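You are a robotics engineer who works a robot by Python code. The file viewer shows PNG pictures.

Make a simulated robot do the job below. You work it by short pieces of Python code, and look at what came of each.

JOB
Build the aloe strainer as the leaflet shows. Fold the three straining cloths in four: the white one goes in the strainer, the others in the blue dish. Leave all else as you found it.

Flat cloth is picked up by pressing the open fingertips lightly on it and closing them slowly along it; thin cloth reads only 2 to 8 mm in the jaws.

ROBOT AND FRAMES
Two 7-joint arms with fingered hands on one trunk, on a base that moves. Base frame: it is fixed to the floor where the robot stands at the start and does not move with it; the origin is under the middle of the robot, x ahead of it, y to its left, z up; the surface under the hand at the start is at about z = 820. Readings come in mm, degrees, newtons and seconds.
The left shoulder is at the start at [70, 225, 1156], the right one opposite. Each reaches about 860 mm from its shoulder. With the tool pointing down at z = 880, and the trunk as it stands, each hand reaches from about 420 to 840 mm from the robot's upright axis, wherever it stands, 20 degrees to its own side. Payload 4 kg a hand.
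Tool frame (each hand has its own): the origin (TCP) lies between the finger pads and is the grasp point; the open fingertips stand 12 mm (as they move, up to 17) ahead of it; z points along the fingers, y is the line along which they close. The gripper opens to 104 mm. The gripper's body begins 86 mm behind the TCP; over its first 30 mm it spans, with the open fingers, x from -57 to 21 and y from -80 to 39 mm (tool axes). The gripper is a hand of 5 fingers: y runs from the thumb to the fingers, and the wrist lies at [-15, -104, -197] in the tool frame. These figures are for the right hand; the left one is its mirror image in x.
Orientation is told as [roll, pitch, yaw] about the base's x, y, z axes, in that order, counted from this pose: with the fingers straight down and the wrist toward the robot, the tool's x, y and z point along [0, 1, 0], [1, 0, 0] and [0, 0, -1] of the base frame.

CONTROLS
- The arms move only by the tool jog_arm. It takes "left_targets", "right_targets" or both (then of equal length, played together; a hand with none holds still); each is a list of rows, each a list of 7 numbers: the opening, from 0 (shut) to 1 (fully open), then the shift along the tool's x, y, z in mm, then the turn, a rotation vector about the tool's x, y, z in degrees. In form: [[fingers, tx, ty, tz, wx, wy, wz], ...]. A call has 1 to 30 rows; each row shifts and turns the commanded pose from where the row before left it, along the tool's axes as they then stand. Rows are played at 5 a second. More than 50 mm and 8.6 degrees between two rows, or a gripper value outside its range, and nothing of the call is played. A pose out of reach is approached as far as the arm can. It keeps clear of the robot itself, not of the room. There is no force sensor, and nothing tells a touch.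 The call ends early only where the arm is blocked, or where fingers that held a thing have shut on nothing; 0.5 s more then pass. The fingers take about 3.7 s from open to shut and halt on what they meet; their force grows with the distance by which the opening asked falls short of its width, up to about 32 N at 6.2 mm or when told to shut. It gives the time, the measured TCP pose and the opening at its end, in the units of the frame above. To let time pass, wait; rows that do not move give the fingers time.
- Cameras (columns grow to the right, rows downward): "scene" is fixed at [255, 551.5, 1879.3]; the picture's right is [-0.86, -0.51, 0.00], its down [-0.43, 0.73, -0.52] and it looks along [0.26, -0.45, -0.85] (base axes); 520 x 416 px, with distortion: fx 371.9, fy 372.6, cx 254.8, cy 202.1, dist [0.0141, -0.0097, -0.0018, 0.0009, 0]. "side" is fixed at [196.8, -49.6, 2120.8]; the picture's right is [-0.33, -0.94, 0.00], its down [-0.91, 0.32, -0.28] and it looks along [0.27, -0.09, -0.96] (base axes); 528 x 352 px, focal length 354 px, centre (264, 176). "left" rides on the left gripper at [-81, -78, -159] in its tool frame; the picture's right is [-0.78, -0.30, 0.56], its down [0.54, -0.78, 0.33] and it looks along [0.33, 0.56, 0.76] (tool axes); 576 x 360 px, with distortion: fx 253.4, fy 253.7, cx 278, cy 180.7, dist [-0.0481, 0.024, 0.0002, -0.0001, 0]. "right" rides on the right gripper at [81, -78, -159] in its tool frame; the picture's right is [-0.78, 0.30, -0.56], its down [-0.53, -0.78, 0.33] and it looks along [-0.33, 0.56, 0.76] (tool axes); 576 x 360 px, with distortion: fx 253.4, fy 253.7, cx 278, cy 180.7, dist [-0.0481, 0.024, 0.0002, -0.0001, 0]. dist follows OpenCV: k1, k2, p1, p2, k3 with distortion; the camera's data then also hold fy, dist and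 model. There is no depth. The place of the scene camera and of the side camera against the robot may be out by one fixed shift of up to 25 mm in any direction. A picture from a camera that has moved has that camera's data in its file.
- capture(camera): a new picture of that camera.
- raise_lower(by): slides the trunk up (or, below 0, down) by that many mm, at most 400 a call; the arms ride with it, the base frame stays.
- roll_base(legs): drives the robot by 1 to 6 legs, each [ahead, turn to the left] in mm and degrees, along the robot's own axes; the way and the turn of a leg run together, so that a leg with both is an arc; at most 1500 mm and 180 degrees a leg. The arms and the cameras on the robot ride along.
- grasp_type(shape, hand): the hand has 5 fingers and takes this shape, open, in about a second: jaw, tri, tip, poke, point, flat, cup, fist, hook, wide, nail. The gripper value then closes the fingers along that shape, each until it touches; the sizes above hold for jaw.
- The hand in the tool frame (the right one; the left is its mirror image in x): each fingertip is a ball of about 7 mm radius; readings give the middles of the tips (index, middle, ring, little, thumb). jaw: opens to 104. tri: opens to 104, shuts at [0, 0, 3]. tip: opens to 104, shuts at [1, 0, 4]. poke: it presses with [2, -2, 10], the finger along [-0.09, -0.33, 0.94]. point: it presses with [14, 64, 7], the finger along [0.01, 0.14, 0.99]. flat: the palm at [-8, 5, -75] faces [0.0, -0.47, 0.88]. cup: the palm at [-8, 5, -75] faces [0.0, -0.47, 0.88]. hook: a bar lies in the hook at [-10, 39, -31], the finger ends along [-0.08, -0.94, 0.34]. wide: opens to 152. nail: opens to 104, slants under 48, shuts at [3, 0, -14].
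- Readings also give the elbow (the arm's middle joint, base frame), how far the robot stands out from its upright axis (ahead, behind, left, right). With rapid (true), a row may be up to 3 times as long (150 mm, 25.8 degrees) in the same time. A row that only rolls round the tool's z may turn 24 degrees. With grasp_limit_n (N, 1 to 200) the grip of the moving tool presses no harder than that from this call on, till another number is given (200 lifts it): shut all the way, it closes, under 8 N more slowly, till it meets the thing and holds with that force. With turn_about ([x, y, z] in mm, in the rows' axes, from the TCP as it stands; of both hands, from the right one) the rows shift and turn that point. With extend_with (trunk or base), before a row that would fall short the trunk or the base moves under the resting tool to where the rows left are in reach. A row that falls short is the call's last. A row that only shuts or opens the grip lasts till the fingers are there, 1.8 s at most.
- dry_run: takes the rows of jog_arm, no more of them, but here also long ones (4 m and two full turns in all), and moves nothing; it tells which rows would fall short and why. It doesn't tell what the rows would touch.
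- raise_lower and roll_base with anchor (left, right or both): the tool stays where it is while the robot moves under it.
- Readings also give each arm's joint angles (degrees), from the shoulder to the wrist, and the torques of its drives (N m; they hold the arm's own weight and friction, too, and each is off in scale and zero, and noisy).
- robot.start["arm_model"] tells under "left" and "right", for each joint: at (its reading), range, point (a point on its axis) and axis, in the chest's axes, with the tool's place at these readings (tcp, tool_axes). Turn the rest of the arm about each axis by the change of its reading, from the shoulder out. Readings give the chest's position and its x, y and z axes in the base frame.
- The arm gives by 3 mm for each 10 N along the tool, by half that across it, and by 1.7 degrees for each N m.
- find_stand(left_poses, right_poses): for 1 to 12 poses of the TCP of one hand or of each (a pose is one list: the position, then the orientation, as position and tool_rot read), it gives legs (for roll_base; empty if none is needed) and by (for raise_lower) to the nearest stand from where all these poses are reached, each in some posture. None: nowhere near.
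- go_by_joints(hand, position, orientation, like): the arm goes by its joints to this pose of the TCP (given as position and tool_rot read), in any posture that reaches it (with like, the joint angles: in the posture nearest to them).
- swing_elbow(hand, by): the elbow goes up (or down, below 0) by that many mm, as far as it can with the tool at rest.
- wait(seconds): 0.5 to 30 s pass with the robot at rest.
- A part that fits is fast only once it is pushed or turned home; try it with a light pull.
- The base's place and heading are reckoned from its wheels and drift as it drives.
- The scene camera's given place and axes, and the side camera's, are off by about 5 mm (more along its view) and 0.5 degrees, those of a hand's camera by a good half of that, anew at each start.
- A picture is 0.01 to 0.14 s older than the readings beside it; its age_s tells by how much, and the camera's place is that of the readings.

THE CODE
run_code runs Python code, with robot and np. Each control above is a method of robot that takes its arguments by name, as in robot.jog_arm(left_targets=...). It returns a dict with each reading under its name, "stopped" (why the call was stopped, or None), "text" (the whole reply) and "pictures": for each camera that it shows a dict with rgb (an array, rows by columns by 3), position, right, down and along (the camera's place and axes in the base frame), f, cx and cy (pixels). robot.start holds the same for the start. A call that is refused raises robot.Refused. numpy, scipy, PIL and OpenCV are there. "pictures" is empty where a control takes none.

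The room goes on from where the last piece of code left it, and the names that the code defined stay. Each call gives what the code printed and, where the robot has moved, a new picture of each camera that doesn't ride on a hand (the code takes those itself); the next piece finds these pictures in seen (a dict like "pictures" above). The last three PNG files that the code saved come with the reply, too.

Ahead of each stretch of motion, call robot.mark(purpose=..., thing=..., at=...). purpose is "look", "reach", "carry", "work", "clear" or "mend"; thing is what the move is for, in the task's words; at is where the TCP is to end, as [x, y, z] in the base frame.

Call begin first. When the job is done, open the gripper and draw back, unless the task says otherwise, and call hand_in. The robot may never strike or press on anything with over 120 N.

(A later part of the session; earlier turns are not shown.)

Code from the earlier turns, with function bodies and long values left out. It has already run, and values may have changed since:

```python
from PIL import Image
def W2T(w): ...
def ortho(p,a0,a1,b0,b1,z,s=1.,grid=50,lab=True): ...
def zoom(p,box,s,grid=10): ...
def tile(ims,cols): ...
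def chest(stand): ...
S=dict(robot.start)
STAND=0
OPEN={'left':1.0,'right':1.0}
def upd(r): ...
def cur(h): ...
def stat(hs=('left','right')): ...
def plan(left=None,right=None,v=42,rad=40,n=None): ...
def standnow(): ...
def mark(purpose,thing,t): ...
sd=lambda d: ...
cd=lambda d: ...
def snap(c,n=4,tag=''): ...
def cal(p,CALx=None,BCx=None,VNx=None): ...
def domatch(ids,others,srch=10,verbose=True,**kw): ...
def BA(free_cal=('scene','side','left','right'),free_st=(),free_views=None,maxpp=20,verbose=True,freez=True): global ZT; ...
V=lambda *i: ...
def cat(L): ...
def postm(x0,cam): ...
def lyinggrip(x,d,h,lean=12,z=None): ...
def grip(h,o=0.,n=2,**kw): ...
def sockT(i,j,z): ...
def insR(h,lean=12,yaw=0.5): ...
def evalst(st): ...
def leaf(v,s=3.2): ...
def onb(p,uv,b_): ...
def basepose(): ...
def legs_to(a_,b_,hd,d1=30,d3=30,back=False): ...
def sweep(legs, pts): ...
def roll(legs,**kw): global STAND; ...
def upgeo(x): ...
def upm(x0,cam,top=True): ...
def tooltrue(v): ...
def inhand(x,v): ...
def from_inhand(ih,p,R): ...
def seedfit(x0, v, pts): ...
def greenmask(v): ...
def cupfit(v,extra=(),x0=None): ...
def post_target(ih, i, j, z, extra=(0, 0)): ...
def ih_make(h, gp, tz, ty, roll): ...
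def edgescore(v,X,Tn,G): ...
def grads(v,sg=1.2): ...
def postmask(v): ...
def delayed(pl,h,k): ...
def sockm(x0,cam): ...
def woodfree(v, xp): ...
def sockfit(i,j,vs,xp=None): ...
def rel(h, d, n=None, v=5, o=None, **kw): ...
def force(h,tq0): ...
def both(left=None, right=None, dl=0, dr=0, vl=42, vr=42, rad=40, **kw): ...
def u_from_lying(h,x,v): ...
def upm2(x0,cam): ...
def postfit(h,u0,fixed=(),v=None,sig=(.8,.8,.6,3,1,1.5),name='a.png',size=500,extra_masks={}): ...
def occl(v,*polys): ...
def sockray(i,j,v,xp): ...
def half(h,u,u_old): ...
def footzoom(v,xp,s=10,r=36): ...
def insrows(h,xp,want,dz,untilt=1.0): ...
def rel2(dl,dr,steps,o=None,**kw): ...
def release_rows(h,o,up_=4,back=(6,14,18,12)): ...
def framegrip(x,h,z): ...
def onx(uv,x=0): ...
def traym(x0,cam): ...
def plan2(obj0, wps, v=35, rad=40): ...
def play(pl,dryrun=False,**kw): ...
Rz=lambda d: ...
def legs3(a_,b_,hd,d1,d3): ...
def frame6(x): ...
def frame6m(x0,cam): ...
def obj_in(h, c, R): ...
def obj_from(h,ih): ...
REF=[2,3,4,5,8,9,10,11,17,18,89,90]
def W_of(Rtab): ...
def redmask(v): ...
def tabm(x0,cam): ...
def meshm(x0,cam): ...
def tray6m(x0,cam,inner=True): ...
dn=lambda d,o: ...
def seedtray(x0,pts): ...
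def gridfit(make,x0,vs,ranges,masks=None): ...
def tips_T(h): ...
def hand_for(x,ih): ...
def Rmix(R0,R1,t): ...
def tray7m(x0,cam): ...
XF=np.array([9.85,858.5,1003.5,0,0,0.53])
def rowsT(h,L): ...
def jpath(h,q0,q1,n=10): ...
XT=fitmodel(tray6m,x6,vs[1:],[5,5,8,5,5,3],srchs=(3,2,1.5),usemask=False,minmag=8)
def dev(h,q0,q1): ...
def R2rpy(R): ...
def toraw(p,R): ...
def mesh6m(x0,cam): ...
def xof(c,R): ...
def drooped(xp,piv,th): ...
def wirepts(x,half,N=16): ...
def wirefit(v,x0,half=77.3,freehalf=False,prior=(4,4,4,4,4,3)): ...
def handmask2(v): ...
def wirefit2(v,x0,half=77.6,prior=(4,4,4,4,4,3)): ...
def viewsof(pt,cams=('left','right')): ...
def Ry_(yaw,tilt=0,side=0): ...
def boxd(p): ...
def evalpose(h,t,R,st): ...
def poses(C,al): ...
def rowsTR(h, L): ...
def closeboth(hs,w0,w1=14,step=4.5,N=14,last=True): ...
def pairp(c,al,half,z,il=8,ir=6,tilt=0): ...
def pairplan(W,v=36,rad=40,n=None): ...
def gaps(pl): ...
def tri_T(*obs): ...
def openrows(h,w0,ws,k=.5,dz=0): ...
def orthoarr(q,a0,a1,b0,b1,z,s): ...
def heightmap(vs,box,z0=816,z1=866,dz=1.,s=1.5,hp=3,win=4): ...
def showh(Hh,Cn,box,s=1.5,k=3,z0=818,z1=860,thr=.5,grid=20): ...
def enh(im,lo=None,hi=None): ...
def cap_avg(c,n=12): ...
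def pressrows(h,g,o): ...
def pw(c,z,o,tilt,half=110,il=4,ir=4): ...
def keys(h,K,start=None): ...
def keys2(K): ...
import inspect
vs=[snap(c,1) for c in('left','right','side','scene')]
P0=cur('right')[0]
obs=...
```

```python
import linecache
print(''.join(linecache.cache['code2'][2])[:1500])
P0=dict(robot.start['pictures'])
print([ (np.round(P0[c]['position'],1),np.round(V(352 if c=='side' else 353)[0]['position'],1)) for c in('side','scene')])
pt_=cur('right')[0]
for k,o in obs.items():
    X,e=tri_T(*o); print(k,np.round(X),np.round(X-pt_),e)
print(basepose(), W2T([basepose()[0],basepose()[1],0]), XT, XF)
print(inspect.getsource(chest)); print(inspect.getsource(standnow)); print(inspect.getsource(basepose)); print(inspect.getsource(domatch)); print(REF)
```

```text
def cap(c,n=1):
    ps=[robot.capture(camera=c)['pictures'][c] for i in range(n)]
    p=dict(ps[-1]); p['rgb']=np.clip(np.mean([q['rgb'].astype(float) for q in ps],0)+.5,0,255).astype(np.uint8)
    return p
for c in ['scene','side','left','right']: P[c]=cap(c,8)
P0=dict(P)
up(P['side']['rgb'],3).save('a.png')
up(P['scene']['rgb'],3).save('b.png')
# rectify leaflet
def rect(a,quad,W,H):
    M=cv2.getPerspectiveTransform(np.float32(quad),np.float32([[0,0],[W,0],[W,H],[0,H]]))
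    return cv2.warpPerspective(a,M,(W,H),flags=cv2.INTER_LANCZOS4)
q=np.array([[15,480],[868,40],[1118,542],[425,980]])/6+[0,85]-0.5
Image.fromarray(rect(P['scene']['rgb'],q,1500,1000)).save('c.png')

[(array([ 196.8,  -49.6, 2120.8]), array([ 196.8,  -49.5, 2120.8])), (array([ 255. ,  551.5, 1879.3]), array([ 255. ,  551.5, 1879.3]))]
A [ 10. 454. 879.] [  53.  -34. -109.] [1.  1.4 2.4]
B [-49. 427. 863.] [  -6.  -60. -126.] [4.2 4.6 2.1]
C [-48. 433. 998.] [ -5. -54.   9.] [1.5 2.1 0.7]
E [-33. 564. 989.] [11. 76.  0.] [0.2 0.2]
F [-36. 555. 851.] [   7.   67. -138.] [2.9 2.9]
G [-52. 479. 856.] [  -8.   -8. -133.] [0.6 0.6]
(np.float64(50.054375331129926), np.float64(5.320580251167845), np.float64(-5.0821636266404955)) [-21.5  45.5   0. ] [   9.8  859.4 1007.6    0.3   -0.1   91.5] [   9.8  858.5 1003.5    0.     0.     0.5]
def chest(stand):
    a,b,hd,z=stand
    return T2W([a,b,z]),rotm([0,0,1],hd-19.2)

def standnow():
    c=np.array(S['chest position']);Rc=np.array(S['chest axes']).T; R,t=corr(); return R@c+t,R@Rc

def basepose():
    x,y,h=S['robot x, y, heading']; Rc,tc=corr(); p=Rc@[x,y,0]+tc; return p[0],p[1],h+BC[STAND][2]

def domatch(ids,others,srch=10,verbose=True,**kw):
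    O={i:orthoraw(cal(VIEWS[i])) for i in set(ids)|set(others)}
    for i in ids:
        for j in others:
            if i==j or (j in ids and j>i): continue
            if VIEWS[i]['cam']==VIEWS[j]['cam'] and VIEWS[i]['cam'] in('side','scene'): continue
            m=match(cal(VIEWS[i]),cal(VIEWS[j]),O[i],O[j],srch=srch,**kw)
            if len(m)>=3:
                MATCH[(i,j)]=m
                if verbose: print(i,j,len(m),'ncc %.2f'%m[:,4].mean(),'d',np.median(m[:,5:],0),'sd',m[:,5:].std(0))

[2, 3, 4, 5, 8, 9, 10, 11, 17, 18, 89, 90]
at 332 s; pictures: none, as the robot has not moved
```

```python
hd0=basepose()[2]+19.2; fw=np.array([-sd(hd0),cd(hd0),0]); b0=W2T([basepose()[0],basepose()[1],0])
print(hd0,fw,b0,standnow()[0],W2T(standnow()[0]))
def laypath(bp=841,yaw=181.5,dx=0):
    return [([160+dx,bp+3,1152],Ry_(yaw,0),0),([105+dx,bp+2,1116],Ry_(yaw,-8),0),([58+dx,bp+1,1076],Ry_(yaw,-17),0),([22+dx,bp,1044],Ry_(yaw,-25),0),([-10+dx,bp-1,1026],Ry_(yaw,-30),0),([-40+dx,bp-1,1019],Ry_(yaw,-32),0)]
for D in(130,160,190):
  for zc in(1263,1330):
    c=b0+fw*D; st=(c[0],c[1],hd0,zc)
    print(D,zc,[tuple(np.round(evalpose('right',np.array(p,float),R,st)[:3])) for p,R,_ in laypath()])
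```

```text
14.117836373359504 [-0.2  1.   0. ] [-21.5  45.5   0. ] [  47.6   10.  1262.9] [ -25.1   41.7 1262.9]
130 1263 [(np.float64(21.0), np.float64(181.0), np.float64(586.0)), (np.float64(25.0), np.float64(174.0), np.float64(570.0)), (np.float64(28.0), np.float64(163.0), np.float64(567.0)), (np.float64(28.0), np.float64(150.0), np.float64(574.0)), (np.float64(28.0), np.float64(137.0), np.float64(585.0)), (np.float64(28.0), np.float64(126.0), np.float64(597.0))]
130 1330 [(np.float64(26.0), np.float64(183.0), np.float64(580.0)), (np.float64(31.0), np.float64(174.0), np.float64(567.0)), (np.float64(34.0), np.float64(162.0), np.float64(567.0)), (np.float64(34.0), np.float64(147.0), np.float64(577.0)), (np.float64(34.0), np.float64(134.0), np.float64(590.0)), (np.float64(33.0), np.float64(122.0), np.float64(603.0))]
160 1263 [(np.float64(22.0), np.float64(190.0), np.float64(559.0)), (np.float64(27.0), np.float64(183.0), np.float64(542.0)), (np.float64(29.0), np.float64(171.0), np.float64(537.0)), (np.float64(29.0), np.float64(159.0), np.float64(544.0)), (np.float64(29.0), np.float64(147.0), np.float64(555.0)), (np.float64(28.0), np.float64(137.0), np.float64(567.0))]
160 1330 [(np.float64(28.0), np.float64(192.0), np.float64(553.0)), (np.float64(33.0), np.float64(183.0), np.float64(538.0)), (np.float64(35.0), np.float64(170.0), np.float64(538.0)), (np.float64(35.0), np.float64(156.0), np.float64(548.0)), (np.float64(34.0), np.float64(144.0), np.float64(561.0)), (np.float64(34.0), np.float64(133.0), np.float64(574.0))]
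190 1263 [(np.float64(23.0), np.float64(198.0), np.float64(533.0)), (np.float64(28.0), np.float64(190.0), np.float64(514.0)), (np.float64(30.0), np.float64(179.0), np.float64(508.0)), (np.float64(30.0), np.float64(166.0), np.float64(514.0)), (np.float64(29.0), np.float64(155.0), np.float64(525.0)), (np.float64(29.0), np.float64(145.0), np.float64(537.0))]
190 1330 [(np.float64(30.0), np.float64(200.0), np.float64(526.0)), (np.float64(34.0), np.float64(191.0), np.float64(510.0)), (np.float64(36.0), np.float64(178.0), np.float64(508.0)), (np.float64(35.0), np.float64(164.0), np.float64(518.0)), (np.float64(35.0), np.float64(152.0), np.float64(531.0)), (np.float64(34.0), np.float64(142.0), np.float64(544.0))]
at 332 s; pictures: none, as the robot has not moved
```

```python
D=150
p1=np.array([165,844,1156.]); pre=p1-fw*D
mark('carry','white cloth',[-40,840,1019])
pl=plan(right=[([10,530,1080],Ry_(183,0),0),(pre,Ry_(181.5,0),0)],v=34,rad=80)
if play(pl,True):
    play(pl)
    r=roll([[D,0]]); print(r['text'].split('\n')[0], r['stopped'])
    vs=[snap(c,2) for c in('left','right','side','scene')]; ids=[v['id'] for v in vs]; print(ids)
    domatch(ids[:2],REF+ids[2:],srch=25)
    stat()
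    tile([Image.fromarray(v['rgb']).resize((v['rgb'].shape[1]*3//2,v['rgb'].shape[0]*3//2)) for v in vs],2).save('b.png')
```

```text
14 every row is in reach
right track: max err 0.0 min margin 21 q end [ 89  55 -69  60 115 -94 -67] elbow end [ 377.  426. 1267.] min elbow z 1191
right at [ 203.1  697.5 1155.3] off [ 1.5 -1.1 -0.7] ang 0.4 w 7.9 q [88, 55, -67, 61, 113, -94, -66] elb [380.0, 417.0, 1264.0]
t: 337.3 None
[354, 355, 356, 357]
354 2 25 ncc 0.96 d [-1.4  0.2] sd [0.3 0.4]
354 4 27 ncc 0.94 d [-1.4  0.3] sd [0.4 0.4]
354 5 15 ncc 0.92 d [-1.2  0.2] sd [0.1 0.1]
354 10 26 ncc 0.82 d [-1.4  0.2] sd [0.4 0.4]
354 11 28 ncc 0.85 d [-1.3  0.3] sd [0.3 0.3]
354 17 26 ncc 0.82 d [-1.4  0.2] sd [0.4 0.4]
354 18 28 ncc 0.85 d [-1.3  0.3] sd [0.3 0.3]
354 356 41 ncc 0.83 d [-1.6  0.5] sd [0.3 0.4]
354 357 23 ncc 0.86 d [-1.3  0.6] sd [0.3 0.5]
355 2 25 ncc 0.91 d [-2.1  0.9] sd [0.3 0.1]
355 3 16 ncc 0.91 d [-2.2  1.5] sd [0.2 0.3]
355 4 27 ncc 0.92 d [-2.1  0.8] sd [0.4 0.1]
355 5 37 ncc 0.91 d [-2.2  1.3] sd [0.2 0.4]
355 9 17 ncc 0.90 d [-2.   1.3] sd [0.2 0.3]
355 10 46 ncc 0.83 d [-2.1  1. ] sd [0.4 0.4]
355 11 31 ncc 0.90 d [-2.   0.8] sd [0.4 0.2]
355 17 47 ncc 0.84 d [-2.1  1. ] sd [0.3 0.4]
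355 18 31 ncc 0.89 d [-2.   0.8] sd [0.4 0.2]
355 89 6 ncc 0.89 d [-1.5  0.8] sd [0.3 0.1]
355 356 69 ncc 0.84 d [-2.  1.] sd [0.3 0.3]
355 357 58 ncc 0.90 d [-1.8  0.8] sd [0.3 0.2]
left T [-333.4  593.2  935.5] xyz [[-0.984, 0.177, -0.002], [0.177, 0.984, -0.002], [0.001, -0.002, -1.0]] w 31.7 q [56, 58, -77, 125, 39, -60, 49] elb [-596.0, 287.0, 1161.0]
right T [ 169.7  838.3 1157.2] xyz [[0.016, -1.0, -0.003], [-1.0, -0.016, 0.002], [-0.002, 0.003, -1.0]] w 7.9 q [88, 55, -67, 61, 114, -94, -66] elb [347.0, 560.0, 1263.0]
t 337.3 chest [187.3, -2.4, 1263.8] base [190.3, -2.5, -5.8]
at 338 s; pictures: scene, side, b.png
```

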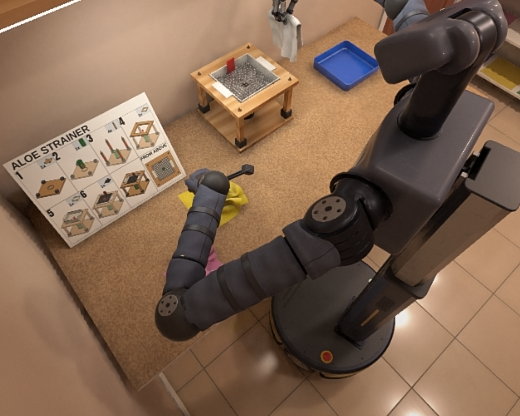

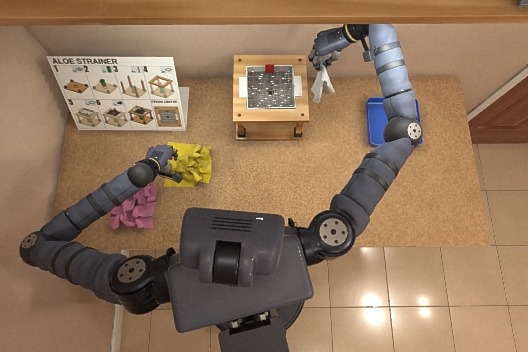

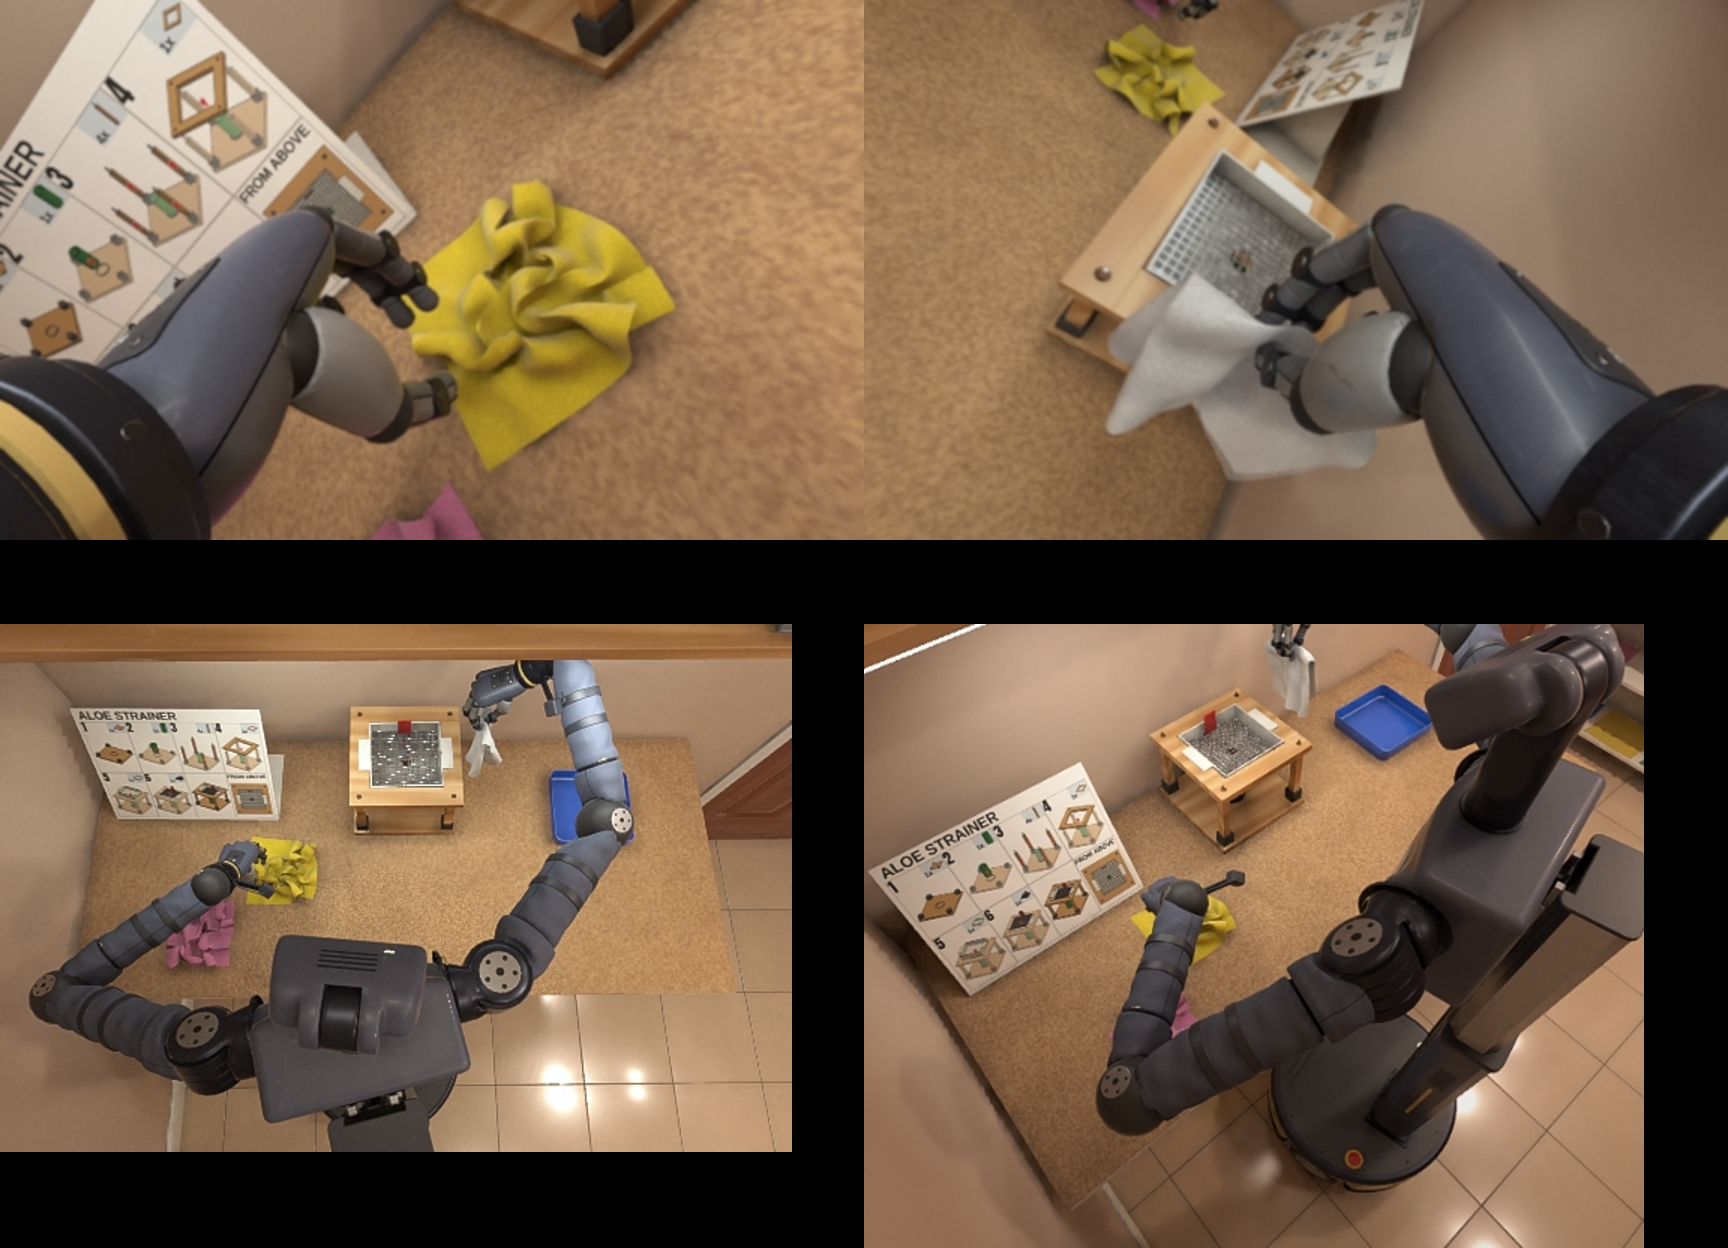

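```python
BA(free_cal=(),freez=False,free_st=(STAND,),free_views=ids[:2])
print(cur('right')[0])
W=laypath()
mark('carry','white cloth',[-40,840,1019])
pl=plan(right=W[1:4],v=20,rad=40)
if play(pl,True):
    play(pl)
    vs=[snap(c,1) for c in('right','side','scene')]; print([v['id'] for v in vs])
    tile([zoom(vs[0],(100,60,420,360),3,0),zoom(vs[1],(225,35,345,140),8,0),zoom(vs[2],(185,15,315,130),7.3,0)],2).save('b.png')
```

```text
cost 71 n 394 med 0.15 90% 0.35 ZT 819.91 +-1.00
stand 4 [5.24, -0.62, 0.5]
 view 354 [-0.04, -0.11, 0.84, 0.0, -0.04, -0.03]
 view 355 [0.04, 0.11, 0.97, -0.06, -0.16, 0.01]
[ 167.6  838.3 1157.2]
12 every row is in reach
right track: max err 0.0 min margin 22 q end [ 88  34 -85  65  96 -84 -47] elbow end [ 236.  621. 1255.] min elbow z 1255
right at [  21.5  843.  1042.4] off [-0.5  2.  -1.6] ang 0.2 w 7.9 q [86, 34, -82, 65, 93, -86, -47] elb [240.0, 616.0, 1244.0]
[358, 359, 360]
at 341 s; pictures: scene, side, b.png
```

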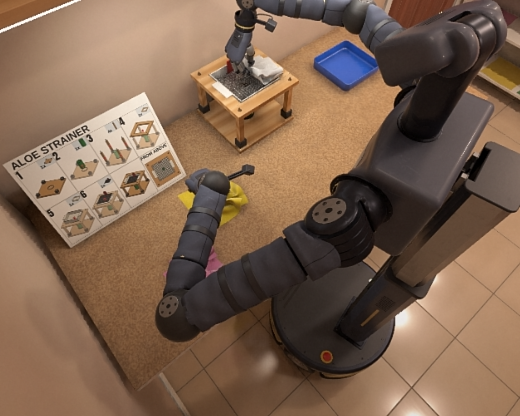

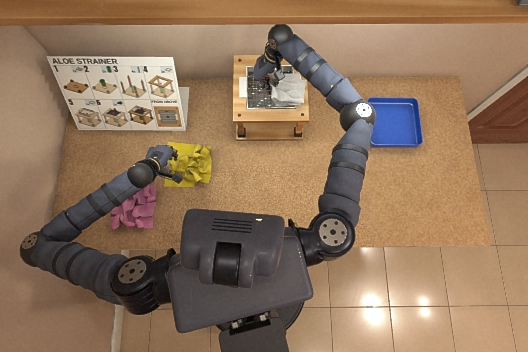

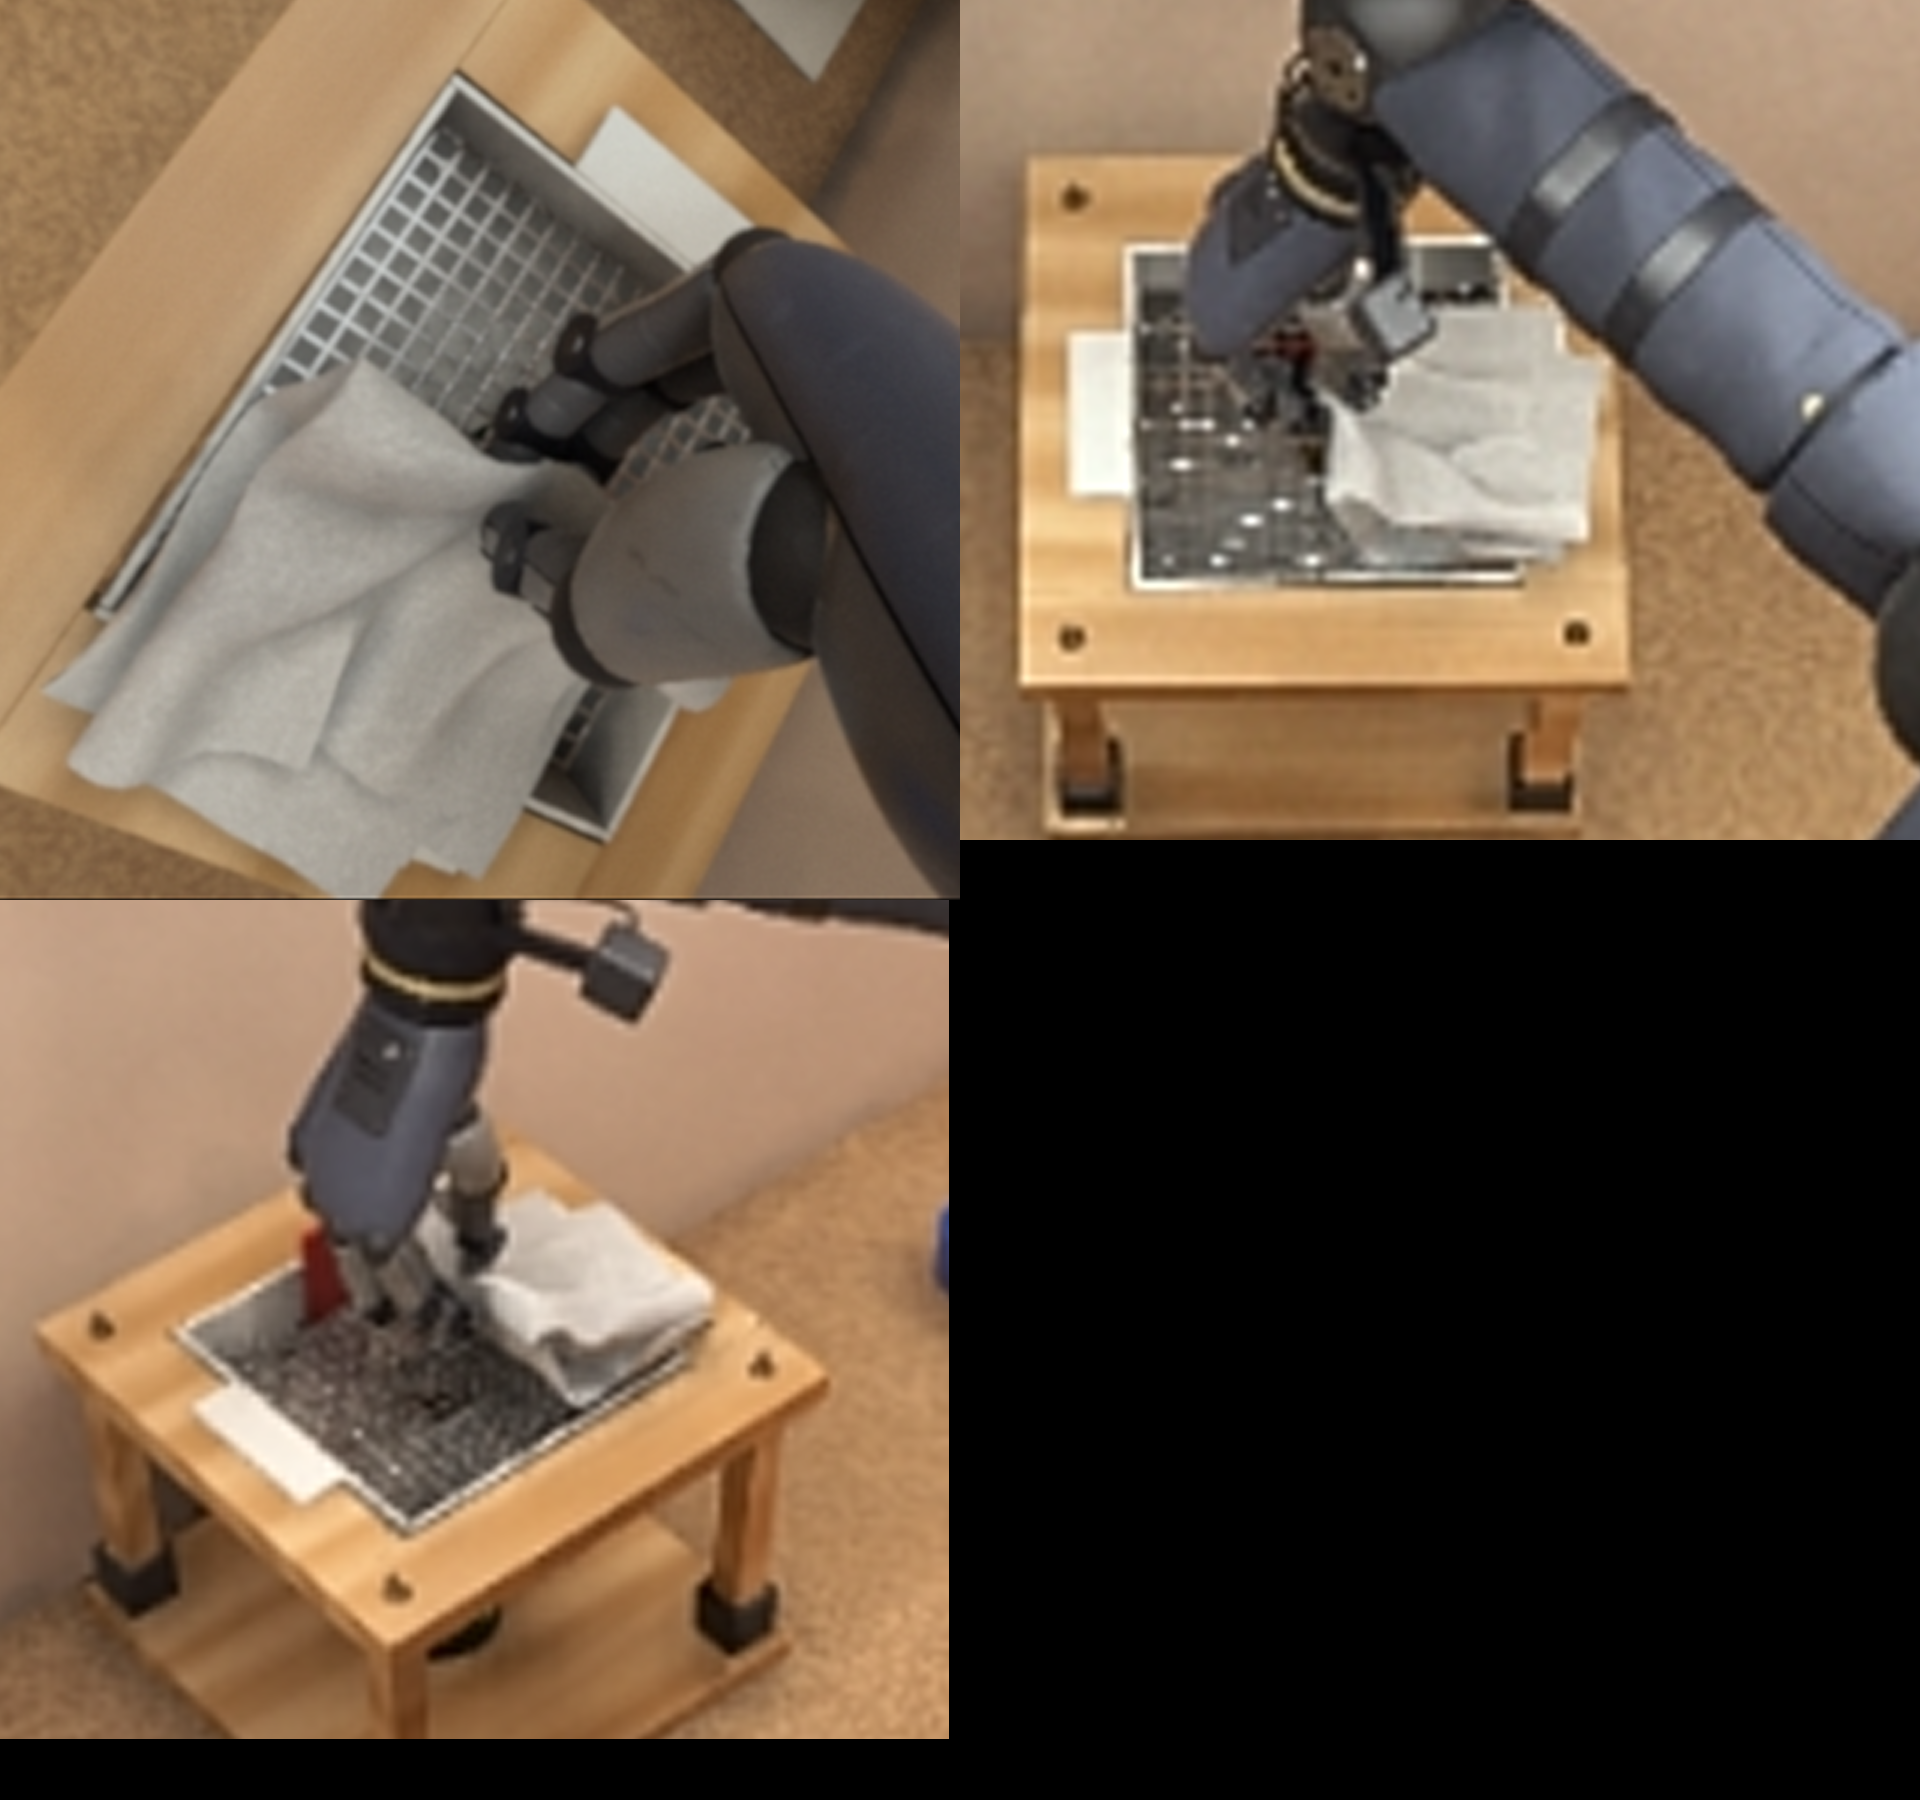

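```python
tile([ortho(cal(v),-100,160,740,980,1009,3.6,20) for v in V(358,359)],2).save('a.png')
```

```text
at 341 s; pictures: a.png
```

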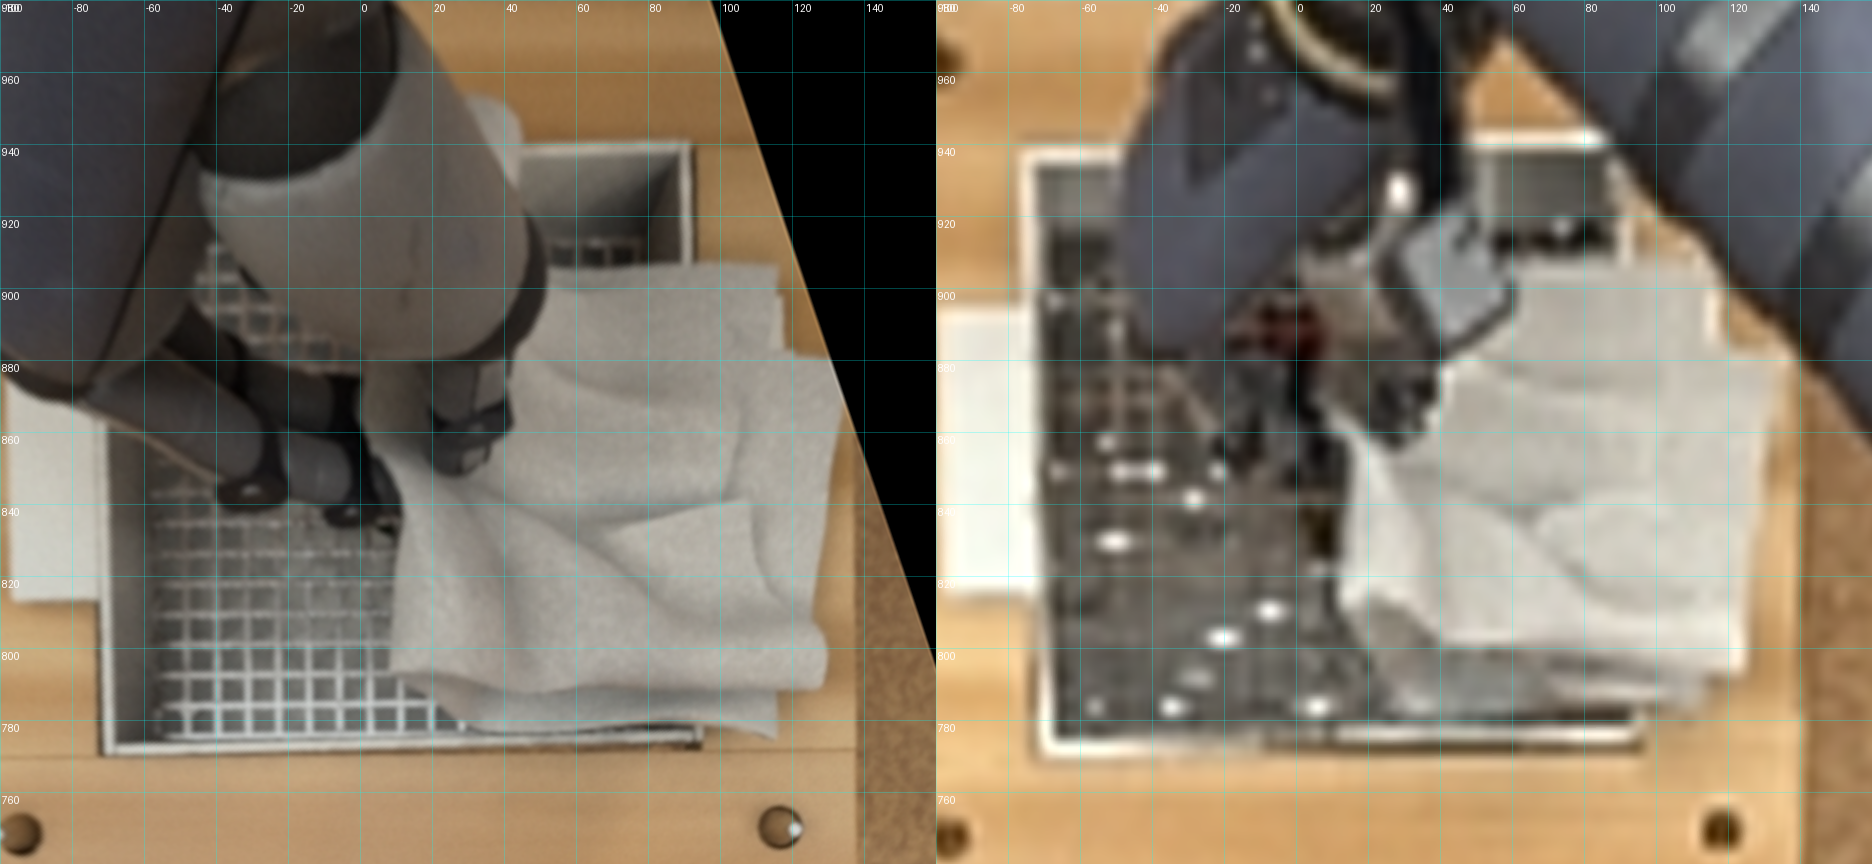

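```python
pl=plan(right=[([-8,847,1029],Ry_(181.5,-30),0),([-35,847,1019],Ry_(181.5,-33),0)],v=12,rad=30)
if play(pl,True):
    play(pl)
    vs=[snap(c,1) for c in('right','side','scene')]; print([v['id'] for v in vs])
    tile([zoom(vs[0],(100,60,420,360),3,0),zoom(vs[1],(225,35,345,140),8,0),zoom(vs[2],(185,15,315,130),7.3,0),ortho(cal(vs[0]),-100,160,740,980,984,3.6,20)],2).save('b.png')
```

```text
8 every row is in reach
right track: max err 0.0 min margin 29 q end [ 88  21 -89  55  91 -86 -44] elbow end [ 160.  638. 1248.] min elbow z 1246
right at [ -35.   846.7 1019.5] off [-0.  -0.3  0.5] ang 0.3 w 7.9 q [86, 21, -85, 55, 88, -88, -44] elb [167.0, 630.0, 1240.0]
[361, 362, 363]
at 346 s; pictures: scene, side, b.png
```

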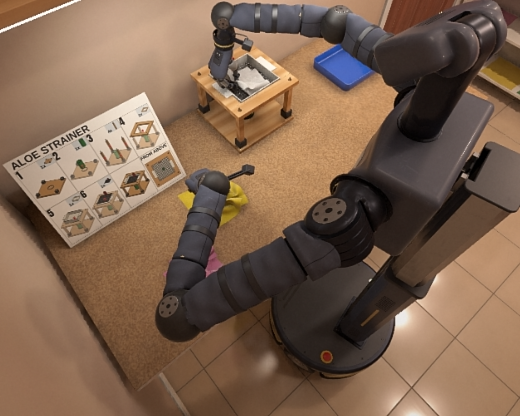

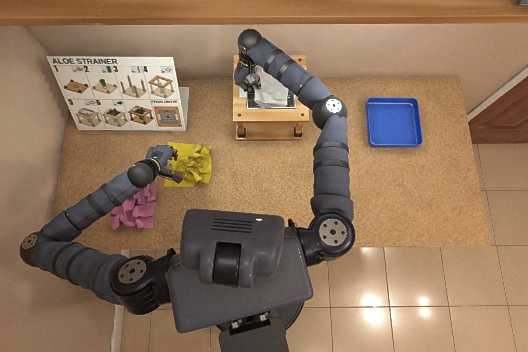

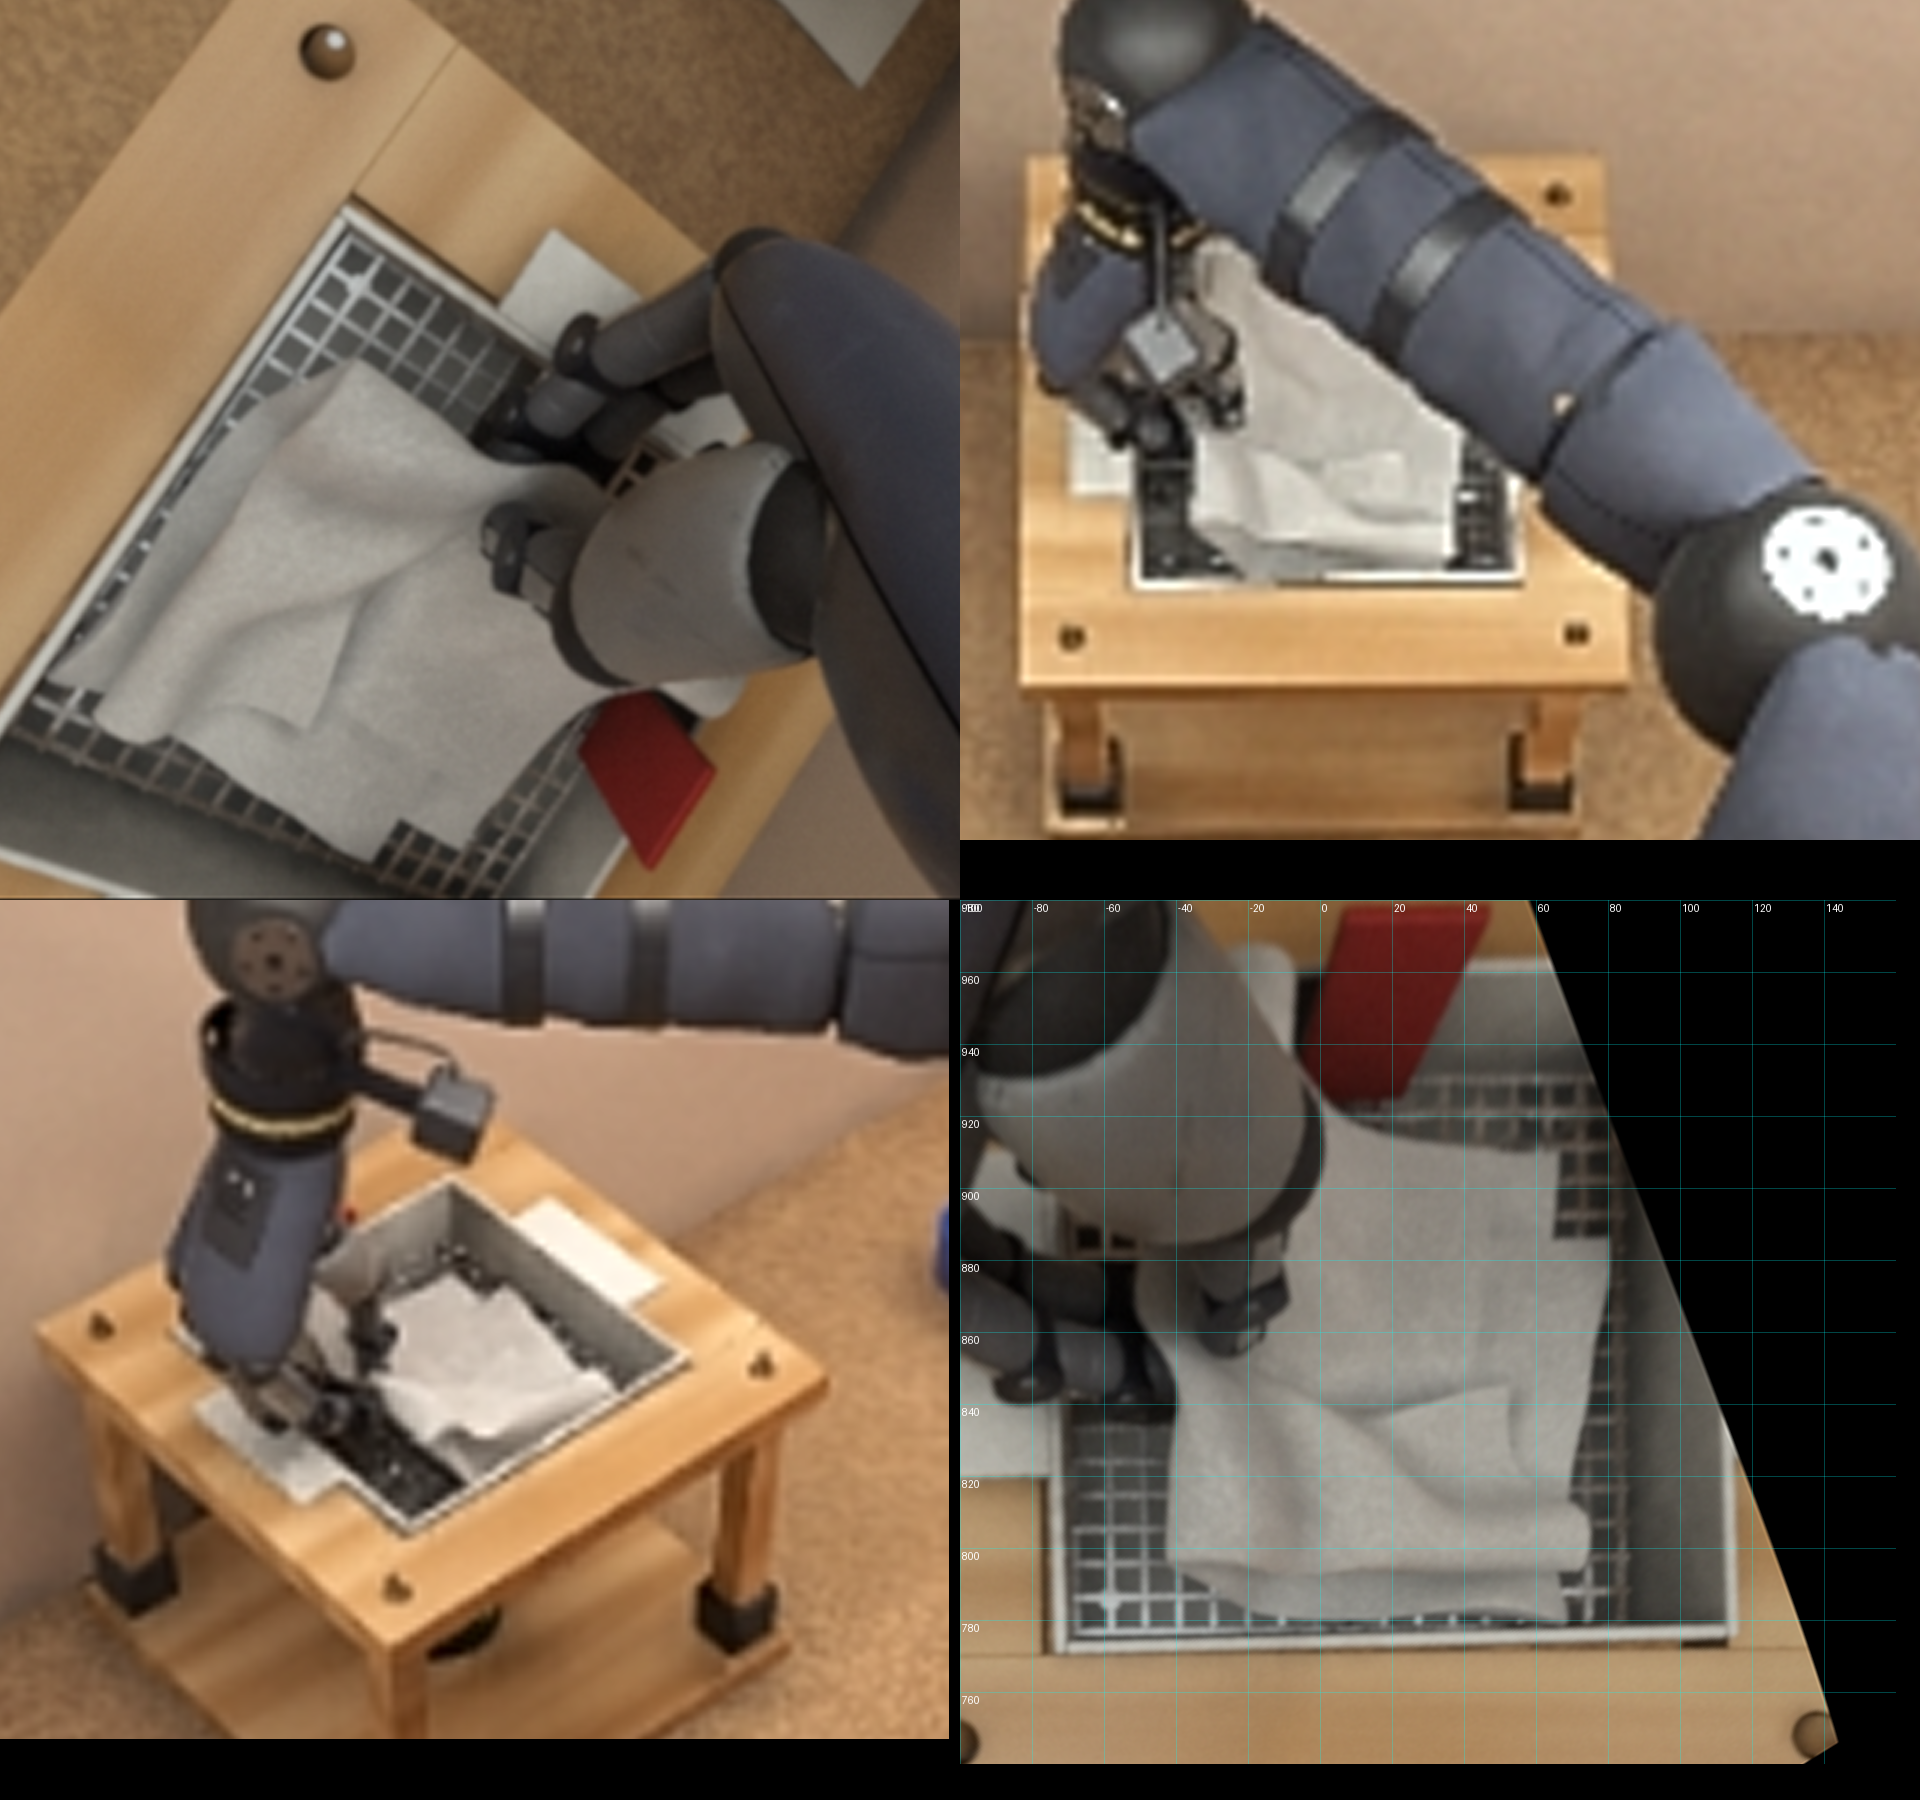

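```python
mark('clear','white cloth',[-50,847,1040])
R=cur('right')[1]; yT=W2T(R[:,1]); print(yT)
rows=rowsT('right',[(18/104,-yT*5),(24/104,-yT*3),(30/104,-yT*3+[-3,0,2]),(34/104,-yT*2+[-6,0,4]),(34/104,[-8,0,5])])
upd(robot.jog_arm(right_targets=rows)); OPEN['right']=34/104
print(cur('right')[0],S['right_width'])
vs=[snap(c,1) for c in('right','side','scene')]; print([v['id'] for v in vs])
tile([zoom(vs[0],(100,60,420,360),3,0),zoom(vs[1],(225,35,345,140),8,0),zoom(vs[2],(185,15,315,130),7.3,0),ortho(cal(vs[0]),-100,160,740,980,984,3.6,20)],2).save('b.png')
```

```text
[-0.8 -0.  -0.5]
[ -41.8  846.5 1037.5] 34.2
[364, 365, 366]
at 348 s; pictures: scene, side, b.png
```

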